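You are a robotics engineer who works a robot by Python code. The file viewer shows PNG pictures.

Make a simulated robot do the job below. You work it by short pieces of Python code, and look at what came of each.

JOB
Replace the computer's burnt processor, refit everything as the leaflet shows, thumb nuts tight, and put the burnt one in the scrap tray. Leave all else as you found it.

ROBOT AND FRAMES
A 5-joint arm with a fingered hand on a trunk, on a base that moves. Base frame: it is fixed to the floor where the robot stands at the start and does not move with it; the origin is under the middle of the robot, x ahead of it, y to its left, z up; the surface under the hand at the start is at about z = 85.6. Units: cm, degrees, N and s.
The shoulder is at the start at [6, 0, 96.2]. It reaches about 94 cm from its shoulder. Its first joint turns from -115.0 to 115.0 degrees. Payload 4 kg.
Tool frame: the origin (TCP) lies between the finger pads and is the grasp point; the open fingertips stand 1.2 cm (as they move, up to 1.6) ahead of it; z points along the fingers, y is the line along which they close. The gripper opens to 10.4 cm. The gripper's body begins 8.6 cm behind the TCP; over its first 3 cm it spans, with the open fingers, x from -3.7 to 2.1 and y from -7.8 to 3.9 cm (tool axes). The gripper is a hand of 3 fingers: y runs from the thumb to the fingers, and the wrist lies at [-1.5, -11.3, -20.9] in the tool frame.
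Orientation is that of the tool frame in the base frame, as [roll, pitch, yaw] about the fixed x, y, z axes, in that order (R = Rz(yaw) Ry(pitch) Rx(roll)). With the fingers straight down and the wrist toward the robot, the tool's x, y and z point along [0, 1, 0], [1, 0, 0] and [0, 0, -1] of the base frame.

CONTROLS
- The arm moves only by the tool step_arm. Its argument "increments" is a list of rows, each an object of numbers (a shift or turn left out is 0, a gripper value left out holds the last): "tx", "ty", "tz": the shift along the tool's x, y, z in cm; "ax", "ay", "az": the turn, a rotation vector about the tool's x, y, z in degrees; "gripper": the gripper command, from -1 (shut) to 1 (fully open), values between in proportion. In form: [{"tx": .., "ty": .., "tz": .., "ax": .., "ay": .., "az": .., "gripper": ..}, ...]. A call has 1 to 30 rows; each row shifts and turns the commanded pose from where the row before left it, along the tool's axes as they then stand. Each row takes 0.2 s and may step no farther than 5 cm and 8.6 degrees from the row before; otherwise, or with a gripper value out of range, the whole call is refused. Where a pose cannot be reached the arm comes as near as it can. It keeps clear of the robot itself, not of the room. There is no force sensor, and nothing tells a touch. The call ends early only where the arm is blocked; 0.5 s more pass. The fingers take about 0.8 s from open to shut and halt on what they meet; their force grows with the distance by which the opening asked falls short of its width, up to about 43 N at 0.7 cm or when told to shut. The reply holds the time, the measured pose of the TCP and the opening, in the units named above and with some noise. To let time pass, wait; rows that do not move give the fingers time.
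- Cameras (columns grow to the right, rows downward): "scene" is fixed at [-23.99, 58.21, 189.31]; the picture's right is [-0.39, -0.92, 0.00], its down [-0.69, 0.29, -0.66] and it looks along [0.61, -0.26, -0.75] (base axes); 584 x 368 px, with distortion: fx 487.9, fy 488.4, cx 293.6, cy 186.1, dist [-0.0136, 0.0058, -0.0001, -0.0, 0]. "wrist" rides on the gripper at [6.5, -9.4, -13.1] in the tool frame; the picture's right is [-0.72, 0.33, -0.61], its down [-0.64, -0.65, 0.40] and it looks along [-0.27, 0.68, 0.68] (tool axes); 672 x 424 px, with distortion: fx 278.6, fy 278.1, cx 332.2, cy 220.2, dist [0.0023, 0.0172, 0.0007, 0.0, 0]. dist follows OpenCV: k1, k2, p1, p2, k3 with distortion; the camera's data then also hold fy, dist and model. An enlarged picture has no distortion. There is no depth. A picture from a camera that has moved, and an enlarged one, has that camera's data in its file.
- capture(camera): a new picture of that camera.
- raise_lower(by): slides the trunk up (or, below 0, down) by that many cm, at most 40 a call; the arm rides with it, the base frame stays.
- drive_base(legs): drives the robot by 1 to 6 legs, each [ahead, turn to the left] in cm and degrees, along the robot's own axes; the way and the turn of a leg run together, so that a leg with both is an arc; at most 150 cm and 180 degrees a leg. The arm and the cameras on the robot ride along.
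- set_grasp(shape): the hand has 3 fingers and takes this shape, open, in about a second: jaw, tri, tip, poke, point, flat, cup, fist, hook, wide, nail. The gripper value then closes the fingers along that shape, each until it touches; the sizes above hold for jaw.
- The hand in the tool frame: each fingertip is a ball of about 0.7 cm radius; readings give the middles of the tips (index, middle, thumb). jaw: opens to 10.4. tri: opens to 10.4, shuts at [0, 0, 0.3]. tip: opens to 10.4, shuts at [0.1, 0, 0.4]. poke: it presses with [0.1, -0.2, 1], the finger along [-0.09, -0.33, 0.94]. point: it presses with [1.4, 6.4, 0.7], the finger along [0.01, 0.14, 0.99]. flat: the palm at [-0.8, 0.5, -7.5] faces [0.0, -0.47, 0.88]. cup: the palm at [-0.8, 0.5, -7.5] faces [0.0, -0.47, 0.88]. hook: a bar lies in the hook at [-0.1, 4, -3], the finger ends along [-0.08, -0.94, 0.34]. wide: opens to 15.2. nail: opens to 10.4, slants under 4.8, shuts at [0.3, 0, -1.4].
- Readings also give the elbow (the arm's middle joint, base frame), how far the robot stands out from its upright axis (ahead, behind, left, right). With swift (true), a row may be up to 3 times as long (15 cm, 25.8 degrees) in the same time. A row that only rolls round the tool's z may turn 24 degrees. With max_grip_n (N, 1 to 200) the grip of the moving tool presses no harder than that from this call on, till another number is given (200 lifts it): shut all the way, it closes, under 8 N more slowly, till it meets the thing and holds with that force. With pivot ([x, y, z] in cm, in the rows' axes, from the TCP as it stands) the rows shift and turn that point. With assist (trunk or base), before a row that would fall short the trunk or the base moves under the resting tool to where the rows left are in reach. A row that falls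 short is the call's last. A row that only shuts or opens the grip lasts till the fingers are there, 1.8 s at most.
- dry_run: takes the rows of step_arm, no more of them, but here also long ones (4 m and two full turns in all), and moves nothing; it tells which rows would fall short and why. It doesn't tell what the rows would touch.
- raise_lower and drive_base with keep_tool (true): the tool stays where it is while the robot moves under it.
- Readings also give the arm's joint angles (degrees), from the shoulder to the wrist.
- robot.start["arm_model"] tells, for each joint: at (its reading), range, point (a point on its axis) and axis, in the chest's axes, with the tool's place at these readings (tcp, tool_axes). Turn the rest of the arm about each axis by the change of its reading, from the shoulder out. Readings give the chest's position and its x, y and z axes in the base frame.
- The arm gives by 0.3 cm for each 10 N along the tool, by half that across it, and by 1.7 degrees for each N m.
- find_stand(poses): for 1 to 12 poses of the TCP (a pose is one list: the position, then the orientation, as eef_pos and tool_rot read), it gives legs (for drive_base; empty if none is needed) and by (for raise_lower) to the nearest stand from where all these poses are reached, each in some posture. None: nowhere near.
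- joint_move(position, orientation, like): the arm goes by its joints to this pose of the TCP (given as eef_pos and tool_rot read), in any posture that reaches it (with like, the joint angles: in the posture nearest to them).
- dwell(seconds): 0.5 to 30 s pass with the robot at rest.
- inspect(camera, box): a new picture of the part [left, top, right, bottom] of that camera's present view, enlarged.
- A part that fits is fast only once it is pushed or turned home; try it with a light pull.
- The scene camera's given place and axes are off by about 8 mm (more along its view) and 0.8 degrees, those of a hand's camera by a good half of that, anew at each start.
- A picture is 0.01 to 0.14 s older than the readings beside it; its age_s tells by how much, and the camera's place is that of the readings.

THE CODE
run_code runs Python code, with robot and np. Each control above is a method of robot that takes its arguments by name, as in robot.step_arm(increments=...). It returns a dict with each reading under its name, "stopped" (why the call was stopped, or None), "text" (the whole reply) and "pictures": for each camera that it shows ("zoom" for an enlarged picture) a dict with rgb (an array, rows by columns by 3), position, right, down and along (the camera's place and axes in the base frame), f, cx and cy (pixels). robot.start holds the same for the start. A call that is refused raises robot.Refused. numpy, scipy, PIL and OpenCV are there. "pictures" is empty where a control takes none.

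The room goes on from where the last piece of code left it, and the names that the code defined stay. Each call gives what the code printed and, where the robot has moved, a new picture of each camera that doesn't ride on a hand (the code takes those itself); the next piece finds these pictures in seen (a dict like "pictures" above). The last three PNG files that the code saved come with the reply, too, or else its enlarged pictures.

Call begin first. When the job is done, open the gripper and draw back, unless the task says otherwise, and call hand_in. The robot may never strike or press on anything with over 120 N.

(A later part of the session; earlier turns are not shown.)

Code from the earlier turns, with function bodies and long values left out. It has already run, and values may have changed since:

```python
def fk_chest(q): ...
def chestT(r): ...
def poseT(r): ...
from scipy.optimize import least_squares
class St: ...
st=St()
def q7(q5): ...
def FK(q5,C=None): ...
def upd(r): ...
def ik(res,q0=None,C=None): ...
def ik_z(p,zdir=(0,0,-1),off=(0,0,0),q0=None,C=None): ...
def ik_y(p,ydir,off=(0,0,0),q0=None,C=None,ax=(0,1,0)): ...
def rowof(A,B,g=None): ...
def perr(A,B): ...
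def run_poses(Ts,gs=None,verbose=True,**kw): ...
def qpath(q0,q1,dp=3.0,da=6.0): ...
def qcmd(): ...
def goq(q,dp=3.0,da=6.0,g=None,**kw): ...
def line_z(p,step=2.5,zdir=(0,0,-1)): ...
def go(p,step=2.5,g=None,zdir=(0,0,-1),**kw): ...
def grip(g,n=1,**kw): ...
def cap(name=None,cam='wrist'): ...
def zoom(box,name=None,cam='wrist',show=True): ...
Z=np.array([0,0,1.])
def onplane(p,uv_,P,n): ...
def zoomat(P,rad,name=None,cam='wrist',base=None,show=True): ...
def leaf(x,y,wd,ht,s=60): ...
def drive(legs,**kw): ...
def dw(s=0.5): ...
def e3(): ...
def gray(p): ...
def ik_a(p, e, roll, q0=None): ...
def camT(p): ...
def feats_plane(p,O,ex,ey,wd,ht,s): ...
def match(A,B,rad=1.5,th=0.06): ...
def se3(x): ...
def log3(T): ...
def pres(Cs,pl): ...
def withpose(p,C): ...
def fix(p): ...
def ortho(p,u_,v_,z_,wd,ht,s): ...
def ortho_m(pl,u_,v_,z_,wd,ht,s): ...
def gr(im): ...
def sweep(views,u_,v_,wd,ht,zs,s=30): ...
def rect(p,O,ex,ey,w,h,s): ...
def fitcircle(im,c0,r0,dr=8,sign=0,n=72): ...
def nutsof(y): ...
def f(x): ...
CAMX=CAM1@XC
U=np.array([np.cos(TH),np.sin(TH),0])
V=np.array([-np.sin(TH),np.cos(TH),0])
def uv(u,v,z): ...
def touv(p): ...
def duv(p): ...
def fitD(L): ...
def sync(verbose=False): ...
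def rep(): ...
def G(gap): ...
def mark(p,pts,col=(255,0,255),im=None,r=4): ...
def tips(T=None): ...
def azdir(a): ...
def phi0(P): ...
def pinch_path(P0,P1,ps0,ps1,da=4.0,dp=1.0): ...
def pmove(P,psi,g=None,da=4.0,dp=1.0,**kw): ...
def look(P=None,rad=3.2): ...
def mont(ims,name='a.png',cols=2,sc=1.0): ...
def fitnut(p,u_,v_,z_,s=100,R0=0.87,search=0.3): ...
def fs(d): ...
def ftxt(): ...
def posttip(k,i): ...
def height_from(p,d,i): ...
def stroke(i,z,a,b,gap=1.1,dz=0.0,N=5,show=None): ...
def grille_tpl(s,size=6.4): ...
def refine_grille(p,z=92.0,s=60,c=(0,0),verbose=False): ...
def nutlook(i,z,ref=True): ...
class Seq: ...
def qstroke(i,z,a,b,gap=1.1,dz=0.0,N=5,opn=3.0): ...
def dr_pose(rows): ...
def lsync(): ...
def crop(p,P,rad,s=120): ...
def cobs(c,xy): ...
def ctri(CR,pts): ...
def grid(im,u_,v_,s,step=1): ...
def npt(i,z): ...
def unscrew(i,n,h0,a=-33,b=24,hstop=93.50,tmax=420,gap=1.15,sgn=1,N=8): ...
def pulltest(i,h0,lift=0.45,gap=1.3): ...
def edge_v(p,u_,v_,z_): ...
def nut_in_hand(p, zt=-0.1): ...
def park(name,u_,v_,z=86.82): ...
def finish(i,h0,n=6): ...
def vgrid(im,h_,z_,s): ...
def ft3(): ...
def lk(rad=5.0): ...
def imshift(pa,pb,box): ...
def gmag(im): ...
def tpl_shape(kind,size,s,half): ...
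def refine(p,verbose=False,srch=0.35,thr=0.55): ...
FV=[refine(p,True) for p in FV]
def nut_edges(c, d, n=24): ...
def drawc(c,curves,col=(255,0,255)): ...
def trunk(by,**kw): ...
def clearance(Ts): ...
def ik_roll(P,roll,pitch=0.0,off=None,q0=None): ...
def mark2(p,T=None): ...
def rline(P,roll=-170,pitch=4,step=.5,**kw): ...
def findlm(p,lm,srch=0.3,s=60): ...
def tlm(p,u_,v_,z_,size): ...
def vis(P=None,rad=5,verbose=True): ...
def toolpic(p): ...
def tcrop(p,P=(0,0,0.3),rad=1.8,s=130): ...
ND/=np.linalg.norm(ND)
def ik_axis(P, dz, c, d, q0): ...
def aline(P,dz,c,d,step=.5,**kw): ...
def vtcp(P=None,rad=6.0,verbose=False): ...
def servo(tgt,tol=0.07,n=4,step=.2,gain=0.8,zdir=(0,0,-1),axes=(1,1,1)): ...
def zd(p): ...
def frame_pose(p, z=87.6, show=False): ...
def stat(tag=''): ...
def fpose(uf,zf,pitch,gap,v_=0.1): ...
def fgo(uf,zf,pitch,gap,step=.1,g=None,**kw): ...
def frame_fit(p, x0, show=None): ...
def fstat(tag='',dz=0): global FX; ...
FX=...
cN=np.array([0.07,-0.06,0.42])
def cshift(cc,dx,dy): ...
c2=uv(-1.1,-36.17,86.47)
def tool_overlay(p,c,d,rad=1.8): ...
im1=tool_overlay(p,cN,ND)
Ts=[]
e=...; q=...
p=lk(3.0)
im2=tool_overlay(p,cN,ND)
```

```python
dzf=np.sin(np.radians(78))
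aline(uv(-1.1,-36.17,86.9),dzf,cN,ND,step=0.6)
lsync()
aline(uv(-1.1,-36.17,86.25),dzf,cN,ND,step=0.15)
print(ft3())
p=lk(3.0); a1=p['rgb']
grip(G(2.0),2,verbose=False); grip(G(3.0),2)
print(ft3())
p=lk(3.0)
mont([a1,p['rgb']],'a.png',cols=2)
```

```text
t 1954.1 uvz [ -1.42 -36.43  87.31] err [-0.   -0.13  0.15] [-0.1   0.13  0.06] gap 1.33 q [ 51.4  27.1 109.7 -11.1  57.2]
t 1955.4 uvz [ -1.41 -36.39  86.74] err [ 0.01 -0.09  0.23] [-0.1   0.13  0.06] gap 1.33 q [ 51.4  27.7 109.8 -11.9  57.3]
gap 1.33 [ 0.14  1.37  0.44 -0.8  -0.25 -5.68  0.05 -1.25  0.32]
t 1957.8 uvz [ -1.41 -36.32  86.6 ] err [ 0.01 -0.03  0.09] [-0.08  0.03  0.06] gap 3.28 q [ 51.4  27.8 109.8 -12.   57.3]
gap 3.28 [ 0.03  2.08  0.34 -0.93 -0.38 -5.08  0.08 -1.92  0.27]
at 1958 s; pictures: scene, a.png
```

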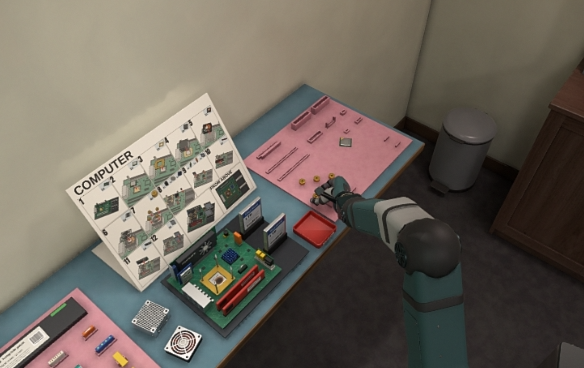

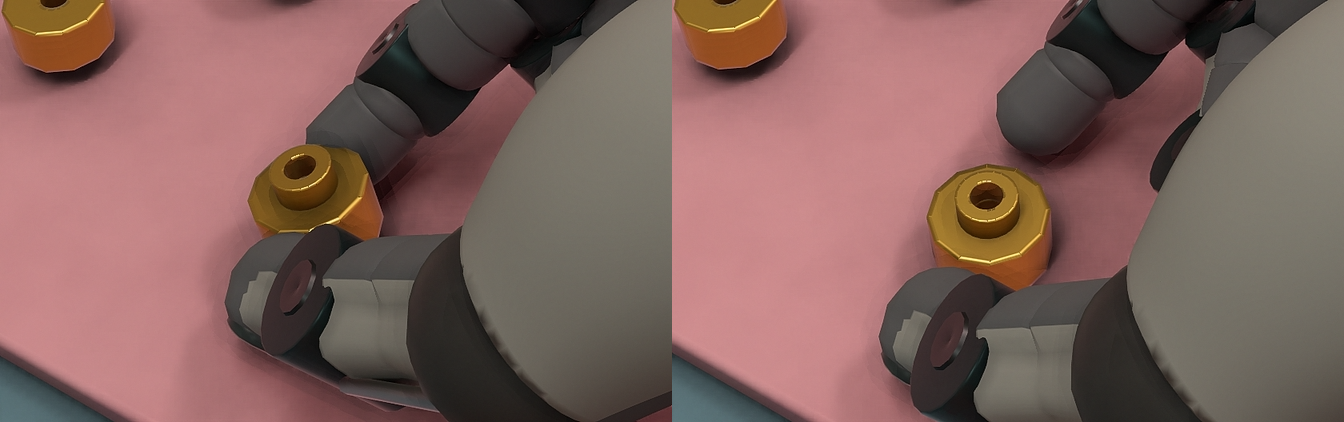

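```python
aline(uv(-1.1,-36.17,90),dzf,cN,ND,step=1.0)
sync()
pmove(uv(-1.0,-36.1,88.6),0.0)
sync()
p=lk(3.0)
o=ortho(p,-1,-36.1,86.38,4,4,100)
r_=fitnut(p,-1,-36.1,86.38)
print({k:v for k,v in r_.items() if k!='im'} if isinstance(r_,dict) else r_)
mont([p['rgb'],grid(o,-1,-36.1,100,0.5)],'a.png',cols=2)
Tt=camT(p)@np.linalg.inv(CAMX); print(touv(Tt[:3,3]),touv(st.Tc[:3,3]))
```

```text
t 1959.0 uvz [ -1.26 -36.36  90.28] err [ 0.16 -0.06  0.02] [-0.01  0.05  0.12] gap 2.9 q [ 51.2  24.2 108.3  -6.8  57.3]
t 1961.9 uvz [ -0.8  -36.3   89.13] err [ 0.16 -0.17  0.18] [-0.06 -0.08 -0.02] gap 2.9 q [49.  30.9 87.2 24.7  0. ]
{'u': np.float64(-0.9420808813814893), 'v': np.float64(-36.64262019002473), 'R': np.float64(0.9150100195928534), 'ph': np.float64(14.250999847176292), 'score': np.float64(2.0051651383421367)}
[ -0.86 -36.19  89.09] [ -0.96 -36.15  88.95]
at 1962 s; pictures: scene, a.png
```

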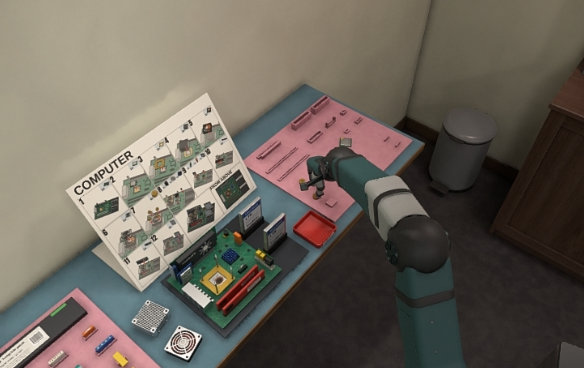

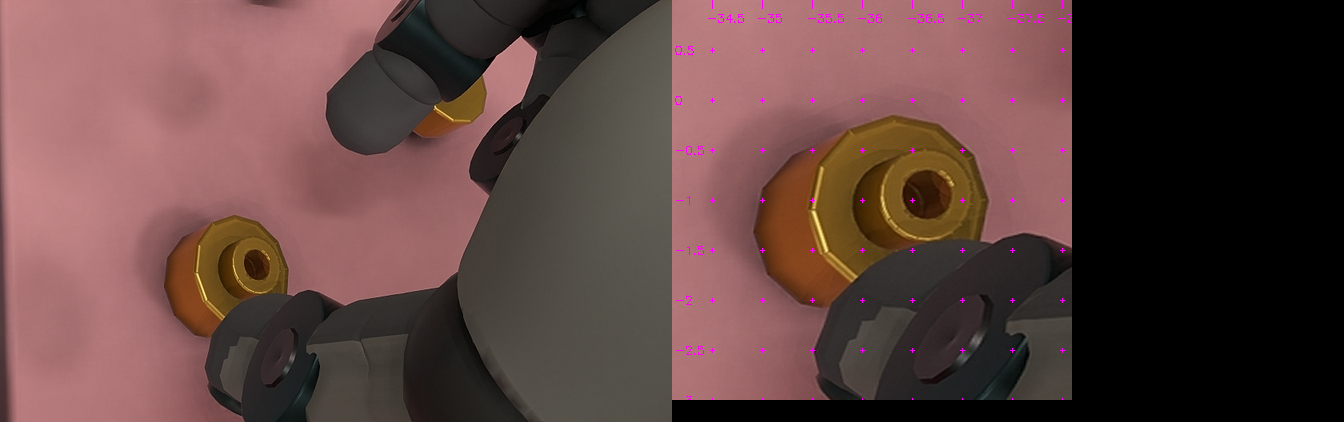

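```python
pmove(uv(-1.1,-36.33,87.0),0.0,dp=0.8)
lsync()
pmove(uv(-1.1,-36.33,86.2),0.0,dp=0.2)
print(ft3())
p=lk(3.0); Tt=camT(p)@np.linalg.inv(CAMX); print(touv(Tt[:3,3]),touv(st.Tc[:3,3]))
DN=np.array([0,0,-1.])
im1=tool_overlay(p,np.array([0.05,-0.05,0.7]),DN)
mont([p['rgb'],im1],'a.png',cols=2)
```

```text
t 1962.9 uvz [ -1.03 -36.42  87.27] err [ 0.02 -0.06 -0.08] [-0.08  0.06  0.19] gap 2.9 q [49.1 32.2 88.4 22.4 -0.2]
t 1964.2 uvz [ -1.09 -36.29  86.77] err [-0.03  0.07  0.22] [-0.25 -0.19  0.2 ] gap 2.91 q [49.1 32.4 88.9 21.4 -0.2]
gap 2.91 [ 0.02  2.25  0.44 -0.9  -0.4  -4.76  0.01 -2.19  0.31]
[ -0.94 -36.44  86.81] [ -1.06 -36.36  86.55]
at 1964 s; pictures: scene, a.png
```

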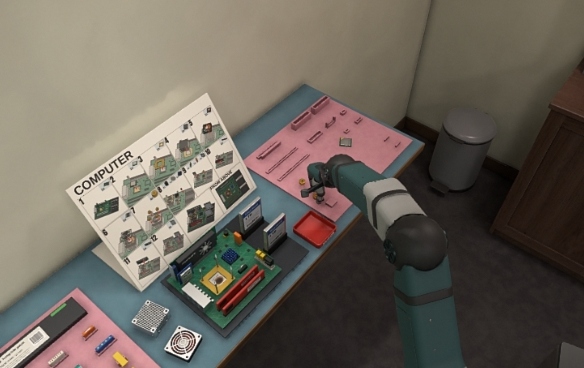

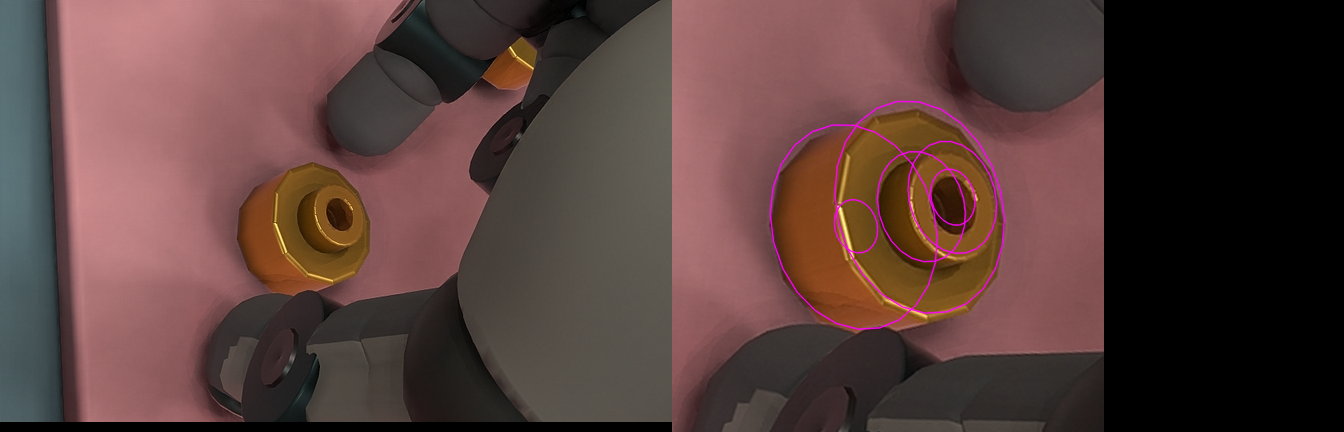

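```python
pmove(uv(-1.1,-36.33,86.28),0.0,dp=0.2)
grip(G(2.2),1,verbose=False)
grip(G(1.3),3,max_grip_n=4)
print(ft3())
pmove(uv(-1.1,-36.33,87.5),0.0,dp=0.25)
print(ft3())
p=lk(3.0)
im1=tool_overlay(p,np.array([0.05,-0.05,0.7]),DN)
mont([p['rgb'],im1],'a.png',cols=2)
```

```text
t 1964.9 uvz [ -1.03 -36.28  86.77] err [0.03 0.08 0.14] [-0.25 -0.19  0.18] gap 2.96 q [49.1 32.5 88.8 21.4 -0.1]
t 1966.4 uvz [ -0.96 -36.25  86.72] err [0.1  0.11 0.09] [-0.14 -0.03  0.18] gap 1.61 q [49.1 32.5 88.8 21.6 -0.1]
gap 1.61 [ 0.1   1.29  0.46 -0.9  -0.42 -5.6   0.01 -1.57  0.33]
t 1967.7 uvz [ -0.92 -36.42  87.89] err [ 0.14 -0.06  0.04] [-0.14 -0.03  0.19] gap 1.61 q [49.1 31.7 88.  23.2 -0.2]
gap 1.61 [ 0.1   1.29  0.46 -0.9  -0.42 -5.6  -0.02 -1.48  0.29]
at 1968 s; pictures: scene, a.png
```

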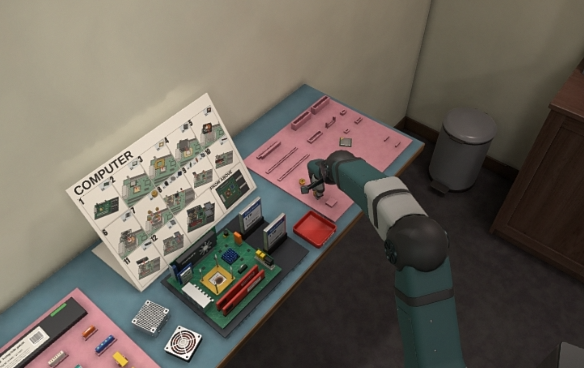

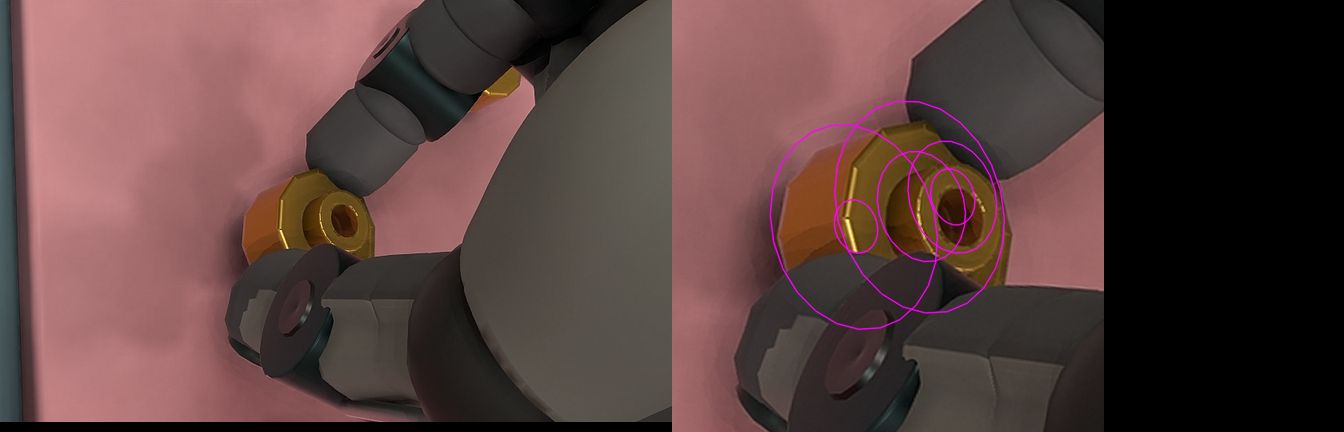

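```python
go(uv(-1.0,-36.3,103),step=2.5,verbose=False)
sync()
go(uv(1.7,-4.0,103),step=2.5,verbose=False)
sync()
go(uv(1.7,-4.0,96),step=2.0,verbose=False)
sync()
go(uv(1.7,-4.0,91),step=1.0)
sync()
p=vtcp(uv(1.0,-2,88),6.0)
print(touv(p['Tv'][:3,3]),p['nlm'],[duv(p['Tv'][:3,i]) for i in range(3)],ft3())
mont([p['rgb'],grid(ortho(p,1,-3,87.2,8,8,60),1,-3,60,1)],'a.png',cols=2)
```

```text
t 1975.5 uvz [ 1.74 -4.04 91.09] err [ 0.04 -0.04  0.09] [-0.09  0.11  0.12] gap 1.28 q [ 19.4  18.1 103.5  21.5  -0.2]
[ 1.74 -4.03 91.01] 12 [array([ 0.07,  1.  , -0.  ]), array([ 1.  , -0.07, -0.  ]), array([-0., -0., -1.])] gap 1.28 [ 0.04  1.29  0.3  -0.8  -0.46 -5.03  0.   -1.61  0.28]
at 1976 s; pictures: scene, a.png
```

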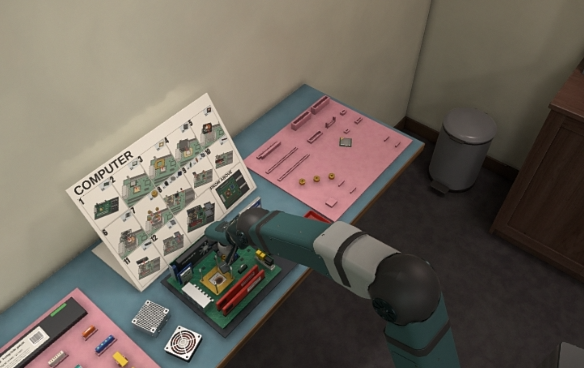

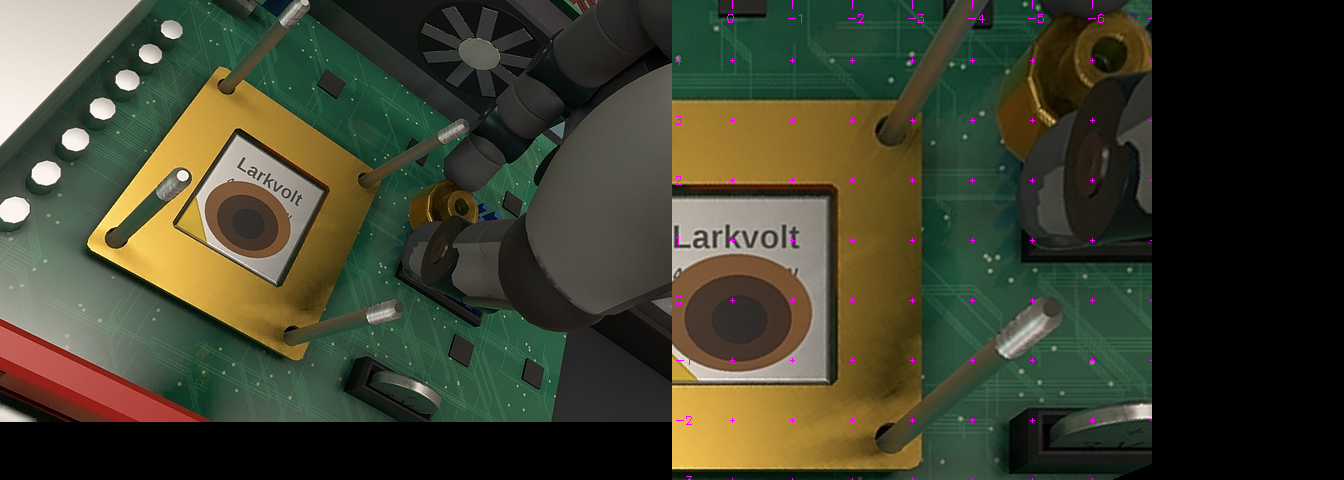

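```python
pz=lk(2.5)
ims=[tool_overlay(pz,np.array(c),DN,1.5) for c in [(0.0,-0.2,0.7),(-0.08,-0.2,0.7),(0.0,-0.15,0.8),(-0.05,-0.15,0.75)]]
mont(ims,'a.png',cols=4)
```

```text
at 1976 s; pictures: a.png
```

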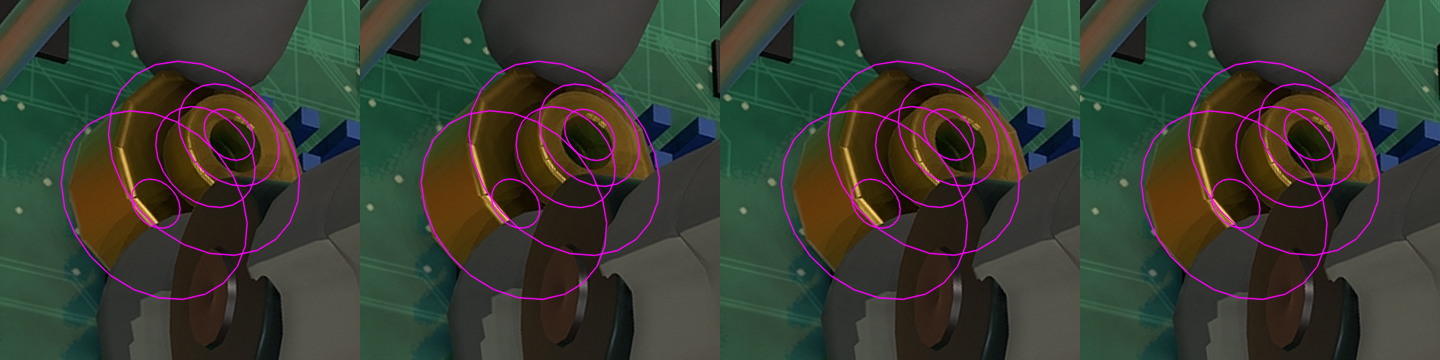

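```python
go(uv(1.8,-3.9,89.0),step=0.5,verbose=False); lsync()
servo(uv(1.82,-3.92,89.0),tol=0.05,n=4)
c_=st.Tc[:3,3].copy()
go(c_-Z*0.45,step=0.15,verbose=False)
p=vtcp(uv(1.0,-2,88),6.0); print(touv(p['Tv'][:3,3]),ft3())
a1=p['rgb']
mont([a1,tool_overlay(lk(2.5),np.array((-0.05,-0.22,0.72)),DN,1.8)],'a.png',cols=2)
```

```text
tcp [ 1.81 -3.9  89.05] cmd [ 1.8 -3.9 89. ] nlm 12 tries 0
[ 1.85 -3.93 88.68] gap 1.34 [-0.03  1.32  0.41 -0.82 -0.44 -4.67  0.02 -1.39  0.29]
at 1978 s; pictures: scene, a.png
```

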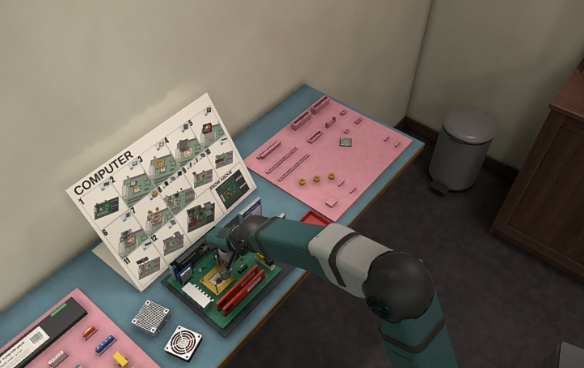

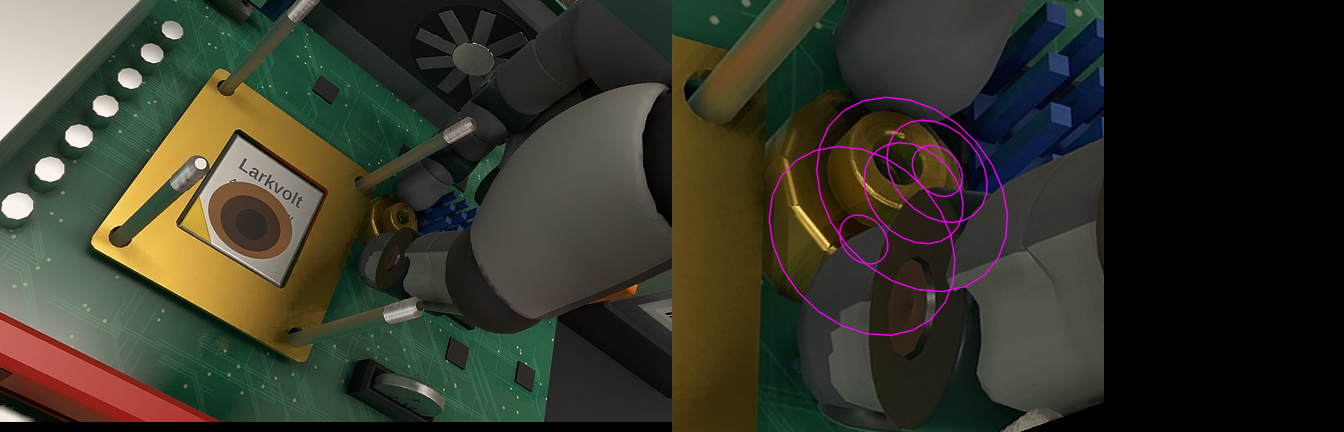

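```python
grip(G(2.4),2,verbose=False)
go(uv(1.8,-3.9,94.5),step=0.8,verbose=False); sync()
go(uv(0,-1.0,96),step=1.0,verbose=False)
go(uv(2.5,-7.0,96),step=1.5,verbose=False)
p=vtcp(uv(1.0,-2,88),6.0); print(touv(p['Tv'][:3,3]),p['nlm'],touv(p['position']))
o=ortho(p,1.6,-3.9,87.88,4,4,120)
mont([p['rgb'],grid(o,1.6,-3.9,120,0.5)],'a.png',cols=2)
```

```text
[ 2.59 -7.12 95.99] 15 [ -6.21   0.79 109.54]
at 1984 s; pictures: scene, a.png
```

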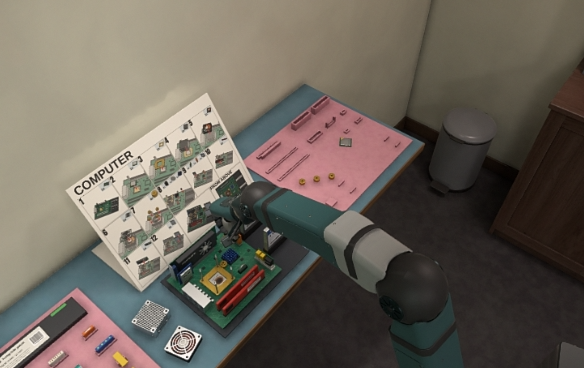

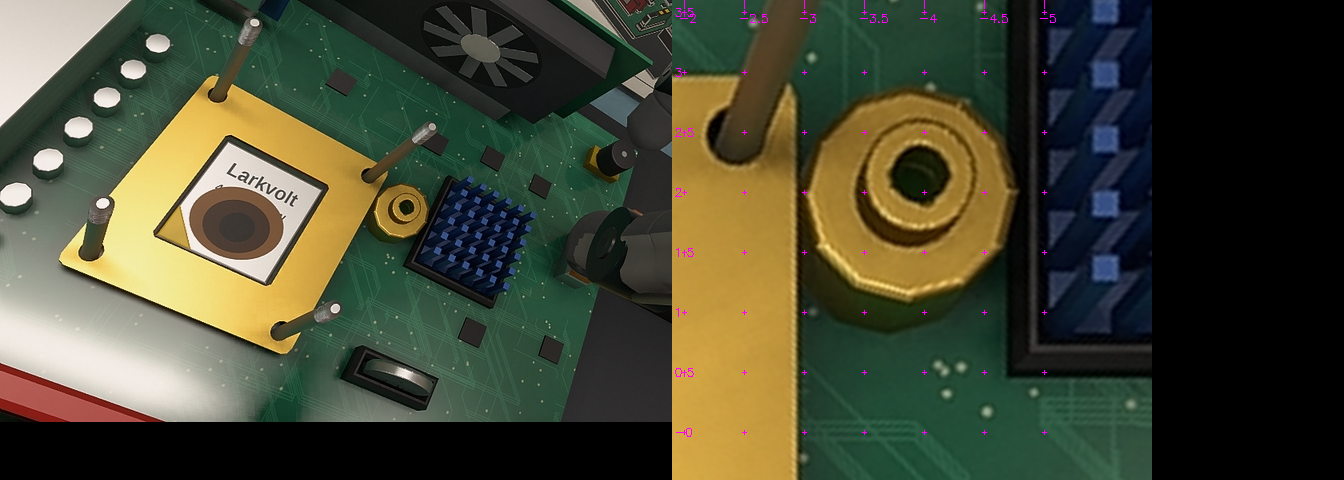

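```python
pN=p
ims=[]
for z_ in (88.2,88.5,88.8):
    a=ortho(pN,2,-6,z_,4,4,80).astype(float); b=ortho(refine(FV[0]),2,-6,z_,4,4,80).astype(float)
    ims.append(grid(((a+b)/2).clip(0,255).astype(np.uint8),2,-6,80,1))
mont(ims,'a.png',cols=3)
def tiploc(gap):
    return np.array([0.05,gap/2+0.75,0.40]),np.array([0.02,-(gap/2+0.78),0.28])
def ik_tips(Pt,Pi,q0=None,ti=None,tt=None):
    L=np.linalg.norm(Pi-Pt); gap=L-1.53
    a,b=tiploc(gap)
    if ti is not None: a,b=np.array(ti),np.array(tt)
    d=(Pi-Pt)/L; m=(Pi+Pt)/2
    def res(q):
        T=FK(q); A=(T@np.r_[a,1])[:3]; B=(T@np.r_[b,1])[:3]
        return np.r_[(A+B)/2-m,10*((A-B)/np.linalg.norm(A-B)-d)]
    s=least_squares(res,qcmd() if q0 is None else q0)
    return s.x,gap,np.abs(s.fun).max()
q,gap,e=ik_tips(uv(-2.7,-1.35,88.15),uv(2.44,-4.5,88.85),(19,18,103,21,30))
T=FK(q); print(q,gap,e,[duv(T[:3,i]) for i in range(3)],touv(T[:3,3]),clearance([T]))
```

```text
[ 20.39  13.29 123.39  -7.48  34.29] 4.5389455426787295 1.6768808563938364e-11 [array([0.43, 0.79, 0.44]), array([ 0.84, -0.53,  0.13]), array([ 0.33,  0.31, -0.89])] [-0.25 -3.07 88.79] min z 87.5, to leaflet 10.6
at 1984 s; pictures: a.png
```

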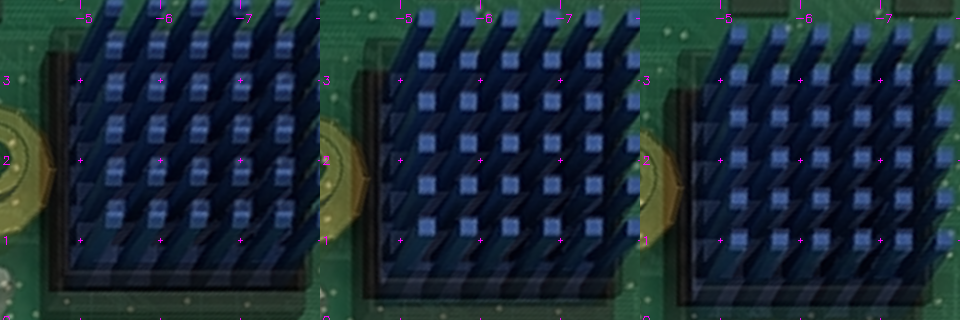

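```python
def tgo(Pt,Pi,step=0.3,g=None,corr=(0,0,0),**kw):
    # straight line of both tips, as commanded (corr added in uv axes)
    c=U*corr[0]+V*corr[1]+Z*corr[2]
    q1,gap,e=ik_tips(Pt+c,Pi+c)
    Ts=qpath(qcmd(),q1,dp=step,da=3.0)
    run_poses(Ts,None if g is None else [g]*len(Ts),**kw)
    return gap
Pt0,Pi0=uv(-2.7,-1.3,88.15),uv(2.55,-4.5,88.9)
q,gap,e=ik_tips(Pt0+Z*7,Pi0+Z*7,(20,13,123,-7,34)); print(gap)
goq(q,dp=1.5,g=G(gap)); sync()
for dz in (5,3,1.6):
    tgo(Pt0+Z*dz,Pi0+Z*dz,step=0.7,verbose=False)
sync()
def tstat(tag='',P=None):
    p=vtcp(uv(0.3,-0.5,88) if P is None else P,6.0)
    t=tips(p['Tv'])
    print(tag,'tcp',touv(p['Tv'][:3,3]),'err',duv(p['Tv'][:3,3]-st.Tc[:3,3]),'idx',touv(t[0]),'th',touv(t[2]),'gap',st.r['finger_gap'],'nlm',p['nlm'])
    return p
p=tstat()
mont([p['rgb']],'a.png',cols=1)
```

```text
4.663948659780778
t 1985.5 uvz [-0.14 -3.16 95.82] err [ 0.05 -0.12  0.01] [ 0.14 -0.47 -0.26] gap 4.58 q [ 20.4   6.1 119.2   3.4  34.3]
 tcp [-0.26 -3.08 90.44] err [-0.07 -0.06  0.01] idx [ 2.38 -4.51 90.5 ] th [-2.77 -1.34 89.79] gap 4.58 nlm 13
at 1988 s; pictures: scene, a.png
```

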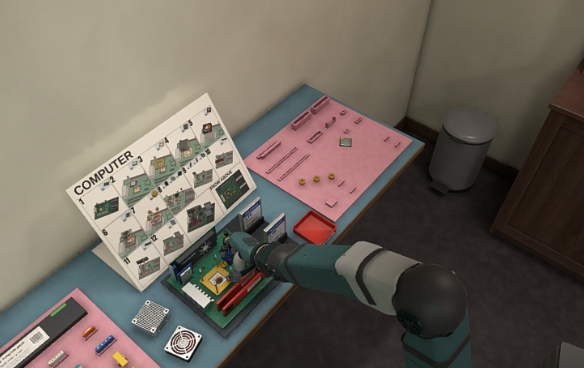

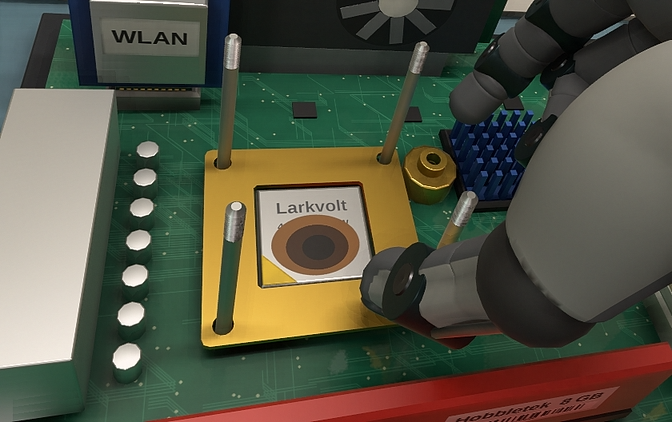

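```python
ims=[]
cr=(0.1,0.04,0)
for dz in (0.55,0.25,0.0):
    tgo(Pt0+Z*dz,Pi0+Z*dz,step=0.2,corr=cr,verbose=False)
    p=tstat(str(dz)); ims.append(p['rgb'])
pz=look(uv(1.8,-3.3,88),2.5); ims.append(pz['rgb'])
mont(ims,'a.png',cols=2)
```

```text
0.55 tcp [-0.09 -3.   89.44] err [0.   0.   0.08] idx [ 2.55 -4.42 89.51] th [-2.6  -1.25 88.79] gap 4.58 nlm 12
0.25 tcp [-0.11 -2.98 89.19] err [-0.01  0.02  0.12] idx [ 2.53 -4.41 89.24] th [-2.62 -1.24 88.54] gap 4.61 nlm 11
0.0 tcp [-0.03 -2.89 89.11] err [0.06 0.11 0.29] idx [ 2.61 -4.31 89.17] th [-2.65 -1.09 88.55] gap 4.8 nlm 10
at 1991 s; pictures: scene, a.png
```

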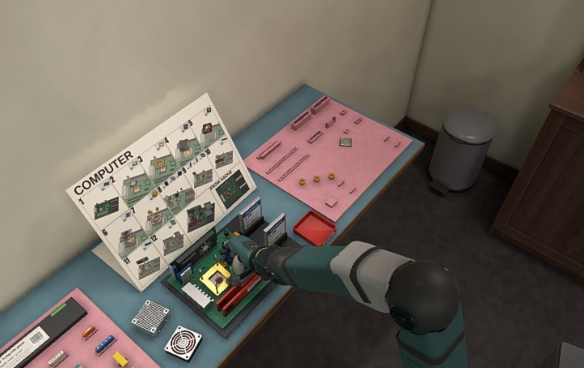

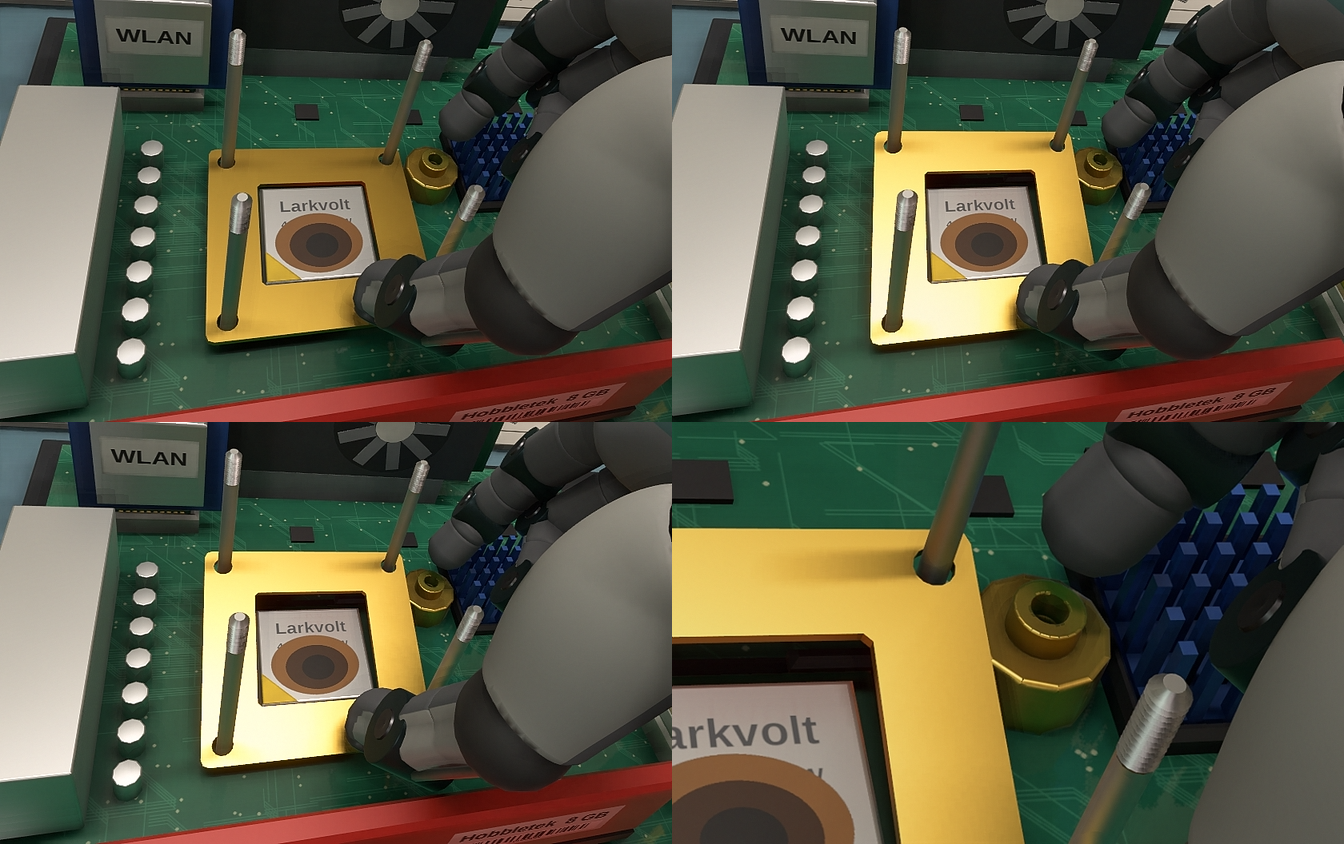

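```python
ims=[]
cr=(0.05,0.0,0)
Pt1,Pi1=uv(-2.72,-1.3,88.38),uv(2.5,-4.55,88.82)
tgo(Pt1,Pi1,step=0.15,corr=cr,verbose=False)
p=tstat('down'); ims.append(look(uv(1.8,-3.3,88),2.5)['rgb'])
for s_ in (0.25,0.5):
    d_=V*s_-U*0.2*s_
    tgo(Pt1+d_,Pi1+d_,step=0.1,corr=cr,verbose=False)
    p=tstat(str(s_)); ims.append(look(uv(1.8,-3.3,88),2.5)['rgb'])
ims.append(p['rgb'])
mont(ims,'a.png',cols=2)
```

```text
down tcp [-0.14 -3.05 88.97] err [0.03 0.02 0.07] idx [ 2.49 -4.49 88.88] th [-2.64 -1.26 88.48] gap 4.76 nlm 12
0.25 tcp [-0.23 -2.88 88.97] err [-0.02 -0.06  0.08] idx [ 2.4  -4.32 88.89] th [-2.85 -1.17 88.29] gap 4.68 nlm 12
0.5 tcp [-0.24 -2.68 88.99] err [ 0.03 -0.11  0.1 ] idx [ 2.39 -4.12 88.92] th [-2.9  -0.88 88.47] gap 4.78 nlm 12
at 1994 s; pictures: scene, a.png
```

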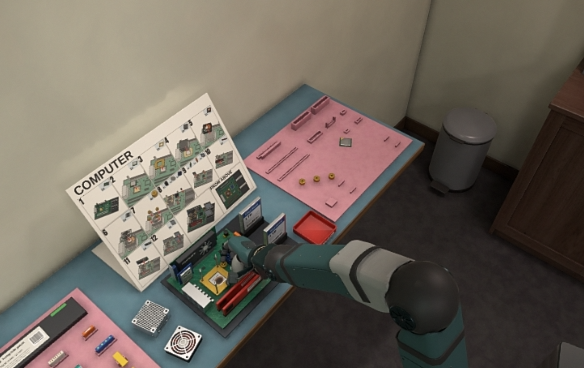

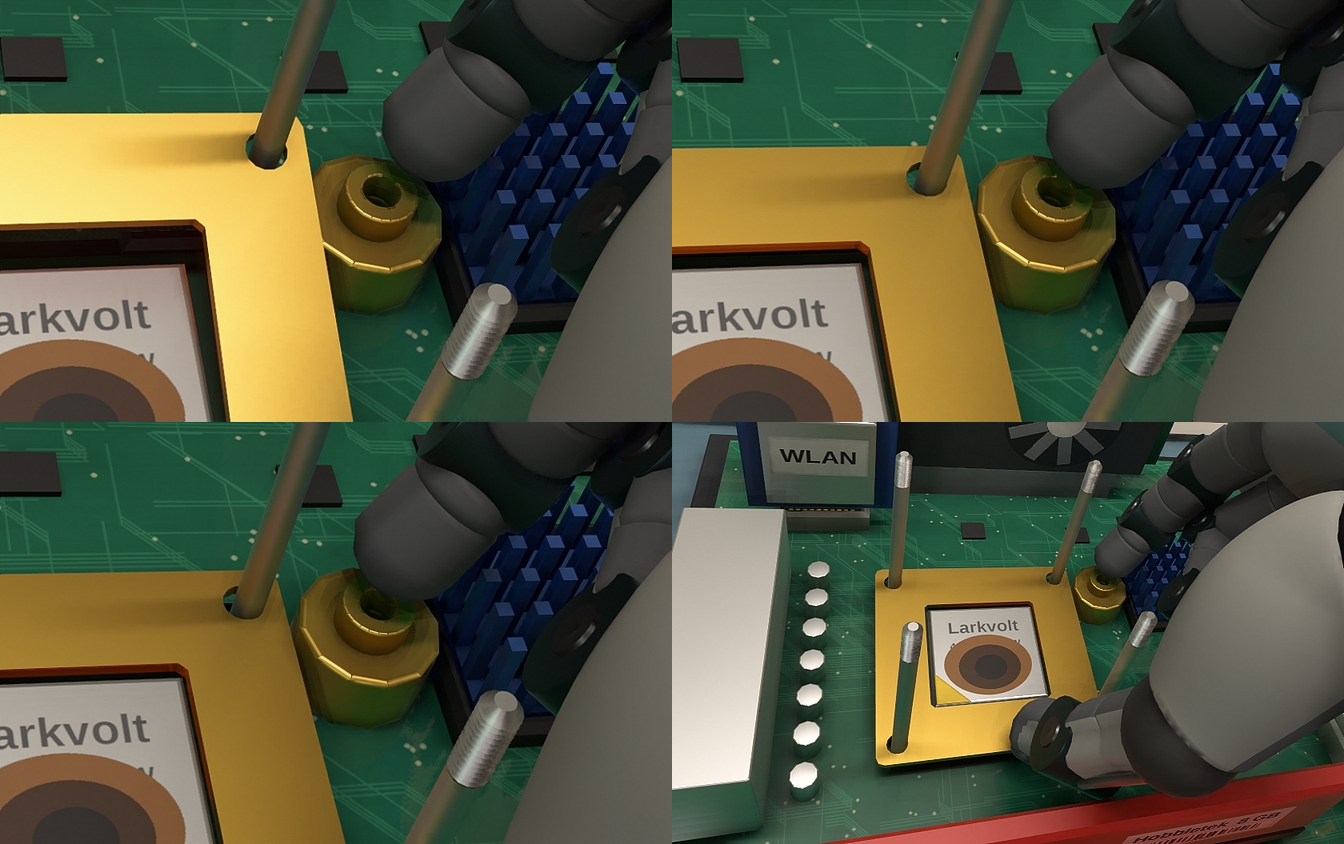

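```python
ims=[]
d_=V*0.5-U*0.1
tgo(Pt1+d_+Z*0.8,Pi1+d_+Z*0.8,step=0.3,corr=cr,verbose=False)
lsync()
Pt1,Pi1=uv(-2.6,-1.3,88.36),uv(2.42,-4.58,88.72)
print(np.linalg.norm(Pt1-Pi1)-1.53)
grip(G(4.4),2,verbose=False)
tgo(Pt1+Z*0.8,Pi1+Z*1.0,step=0.3,corr=cr,verbose=False)
p=tstat('above')
```

```text
4.4773621498957406
above tcp [-0.21 -3.03 89.77] err [-0.05  0.05  0.05] idx [ 2.32 -4.39 89.81] th [-2.59 -1.27 89.14] gap 4.48 nlm 12
at 1996 s; pictures: scene, 2012_zoom.png
```

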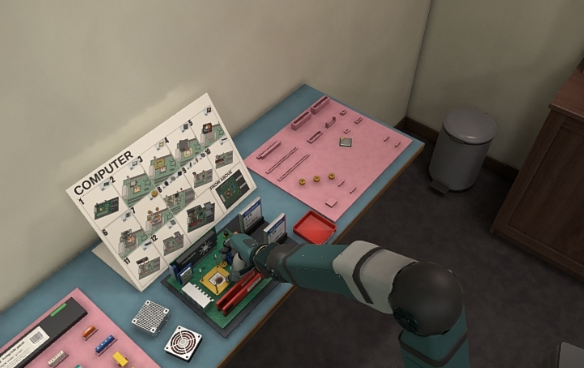

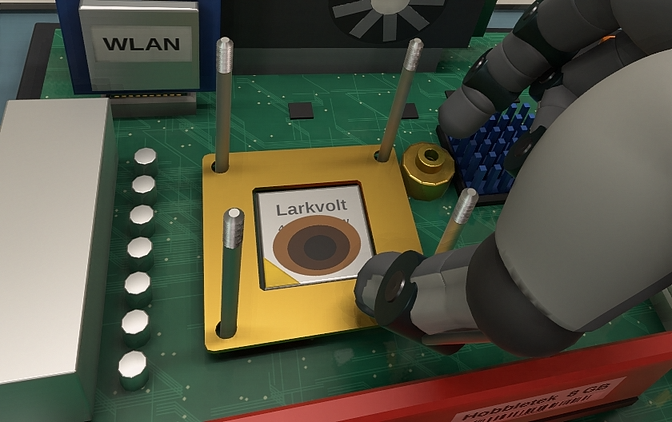

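```python
ims=[]
cr=(0.1,-0.08,0)
tgo(Pt1,Pi1+Z*0.35-V*0.05,step=0.15,corr=cr,verbose=False)
p=tstat('thumb'); ims.append(look(uv(1.8,-3.3,88),2.5)['rgb'])
tgo(Pt1,Pi1-V*0.05,step=0.1,corr=cr,verbose=False)
p=tstat('down'); ims.append(look(uv(1.8,-3.3,88),2.5)['rgb'])
d_=V*0.3
tgo(Pt1+d_,Pi1+d_,step=0.1,corr=cr,verbose=False)
p=tstat('0.3'); ims.append(look(uv(1.8,-3.3,88),2.5)['rgb'])
ims.append(p['rgb'])
mont(ims,'a.png',cols=2)
```

```text
thumb tcp [-0.14 -3.16 89.09] err [-0.02  0.03  0.09] idx [ 2.39 -4.53 89.2 ] th [-2.42 -1.27 88.52] gap 4.49 nlm 11
down tcp [-0.08 -3.08 89.03] err [0.01 0.11 0.2 ] idx [ 2.41 -4.49 88.95] th [-2.44 -1.42 88.5 ] gap 4.34 nlm 12
0.3 tcp [-0.19 -2.96 89.01] err [-0.09 -0.09  0.18] idx [ 2.4  -4.37 88.82] th [-2.63 -1.26 88.46] gap 4.14 nlm 12
at 2000 s; pictures: scene, a.png
```

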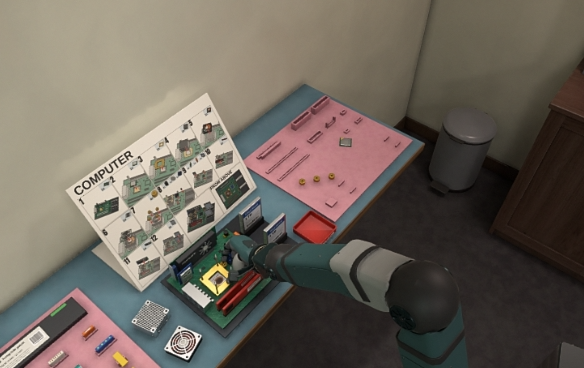

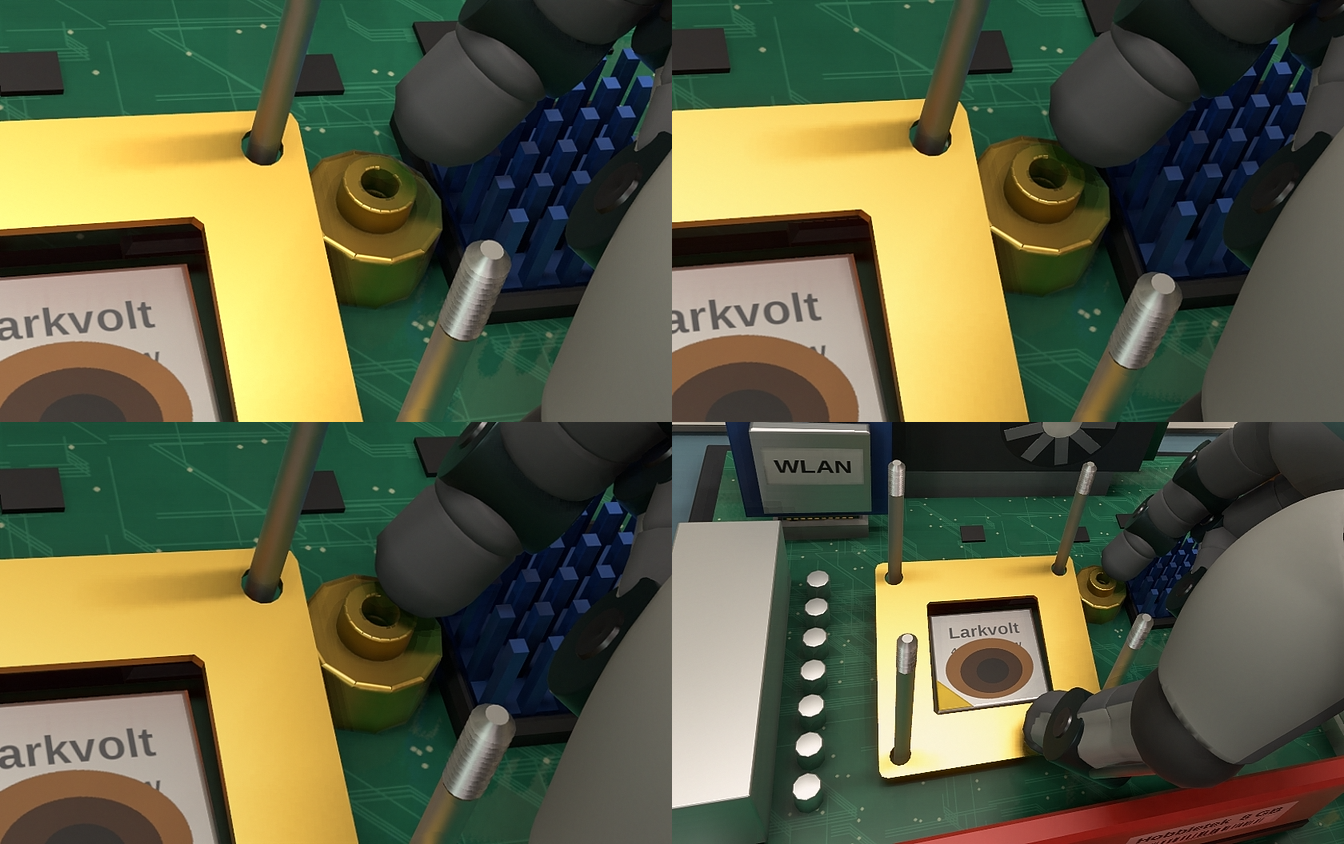

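```python
ims=[]
for s_,dzi in ((0.5,-0.08),(0.7,-0.12)):
    d_=V*s_
    tgo(Pt1+d_,Pi1+d_+Z*dzi,step=0.08,corr=cr,verbose=False)
    p=tstat(str(s_)); ims.append(look(uv(1.8,-3.3,88),2.5)['rgb'])
    ims.append(grid(ortho(p,1.6,-3.5,88.28,5,3.5,120),1.6,-3.5,120,0.5))
mont(ims,'a.png',cols=2)
```

```text
0.5 tcp [-0.16 -2.64 88.95] err [-0.07  0.03  0.16] idx [ 2.37 -4.13 88.76] th [-2.66 -0.8  88.5 ] gap 4.47 nlm 12
0.7 tcp [-0.2  -2.49 88.93] err [-0.11 -0.02  0.16] idx [ 2.4  -4.01 88.74] th [-2.69 -0.63 88.51] gap 4.5 nlm 11
at 2002 s; pictures: scene, a.png
```

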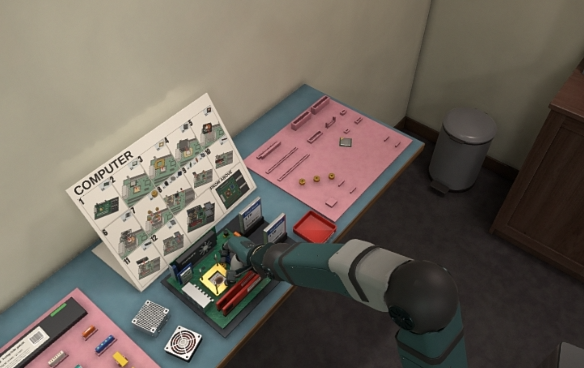

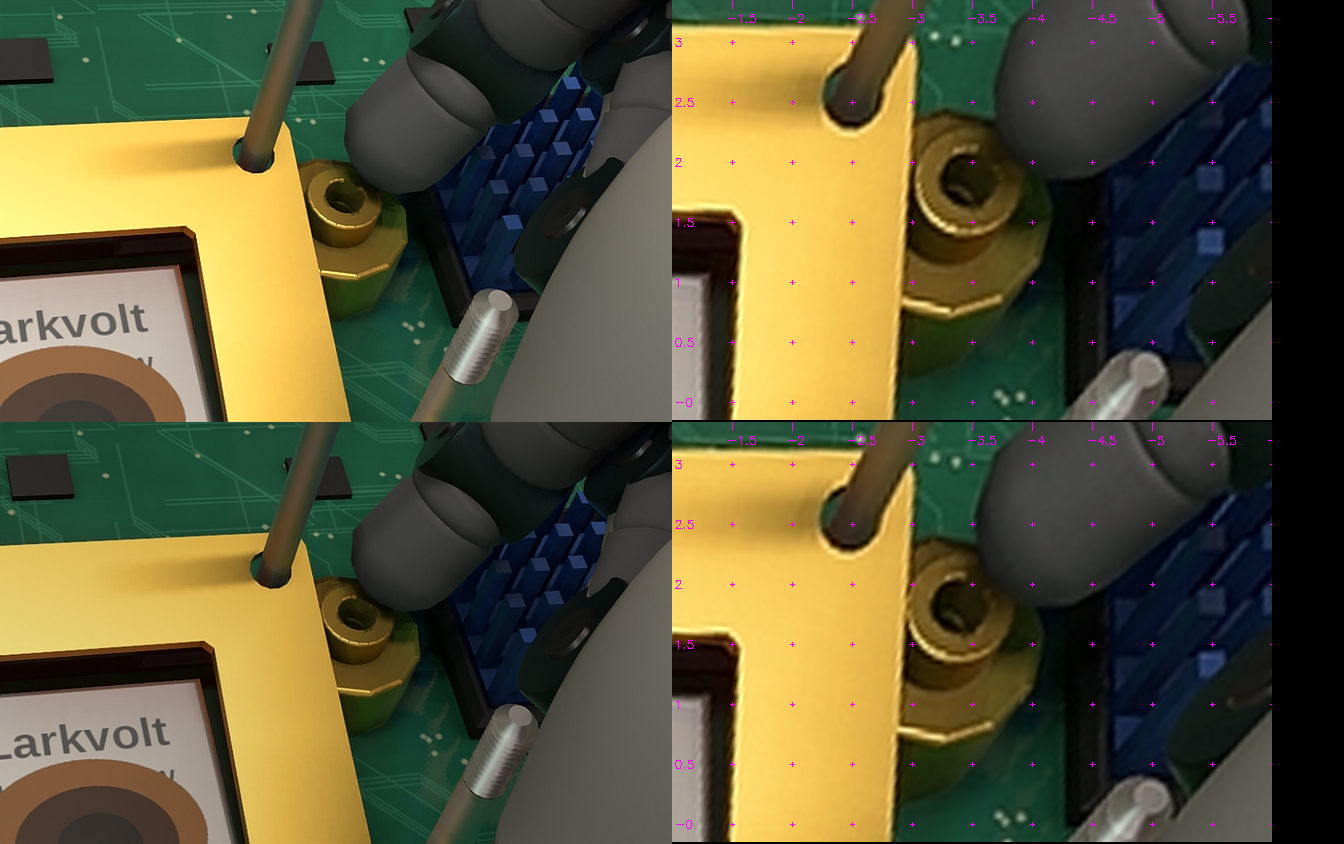

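```python
d_=V*0.65
tgo(Pt1+d_+Z*0.1,Pi1+d_+Z*0.3,step=0.15,corr=cr,verbose=False)
tgo(Pt1+d_+Z*1.2,Pi1+d_+Z*1.4,step=0.2,corr=cr,verbose=False)
p1=tstat('up'); 
tgo(Pt1+d_+Z*4,Pi1+d_+Z*4,step=0.7,corr=cr,verbose=False); lsync()
tgo(Pt1+d_+Z*7,Pi1+d_+Z*7,step=0.7,corr=cr,verbose=False); sync()
go(uv(2.5,-7.0,96),step=1.5,verbose=False) if False else goq(ik_z(uv(2.5,-7,96))[0],dp=1.5,verbose=False)
sync()
p2=tstat('top')
print(FX)
mont([p1['rgb'],p2['rgb'],grid(ortho(p1,0,0,87.6,8,8,80),0,0,80,1),grid(ortho(p2,0,0,87.6,8,8,80),0,0,80,1)],'a.png',cols=2)
```

```text
up tcp [-0.08 -2.53 90.26] err [ 0.03 -0.01  0.13] idx [ 2.4  -3.98 90.2 ] th [-2.43 -0.84 89.77] gap 4.48 nlm 11
top tcp [ 2.54 -6.95 96.05] err [0.04 0.04 0.06] idx [ 5.35 -7.31 95.63] th [-0.37 -6.59 95.86] gap 4.48 nlm 18
[ 0.17 -0.03 87.43  1.04 -0.38  0.09]
at 2009 s; pictures: scene, a.png
```

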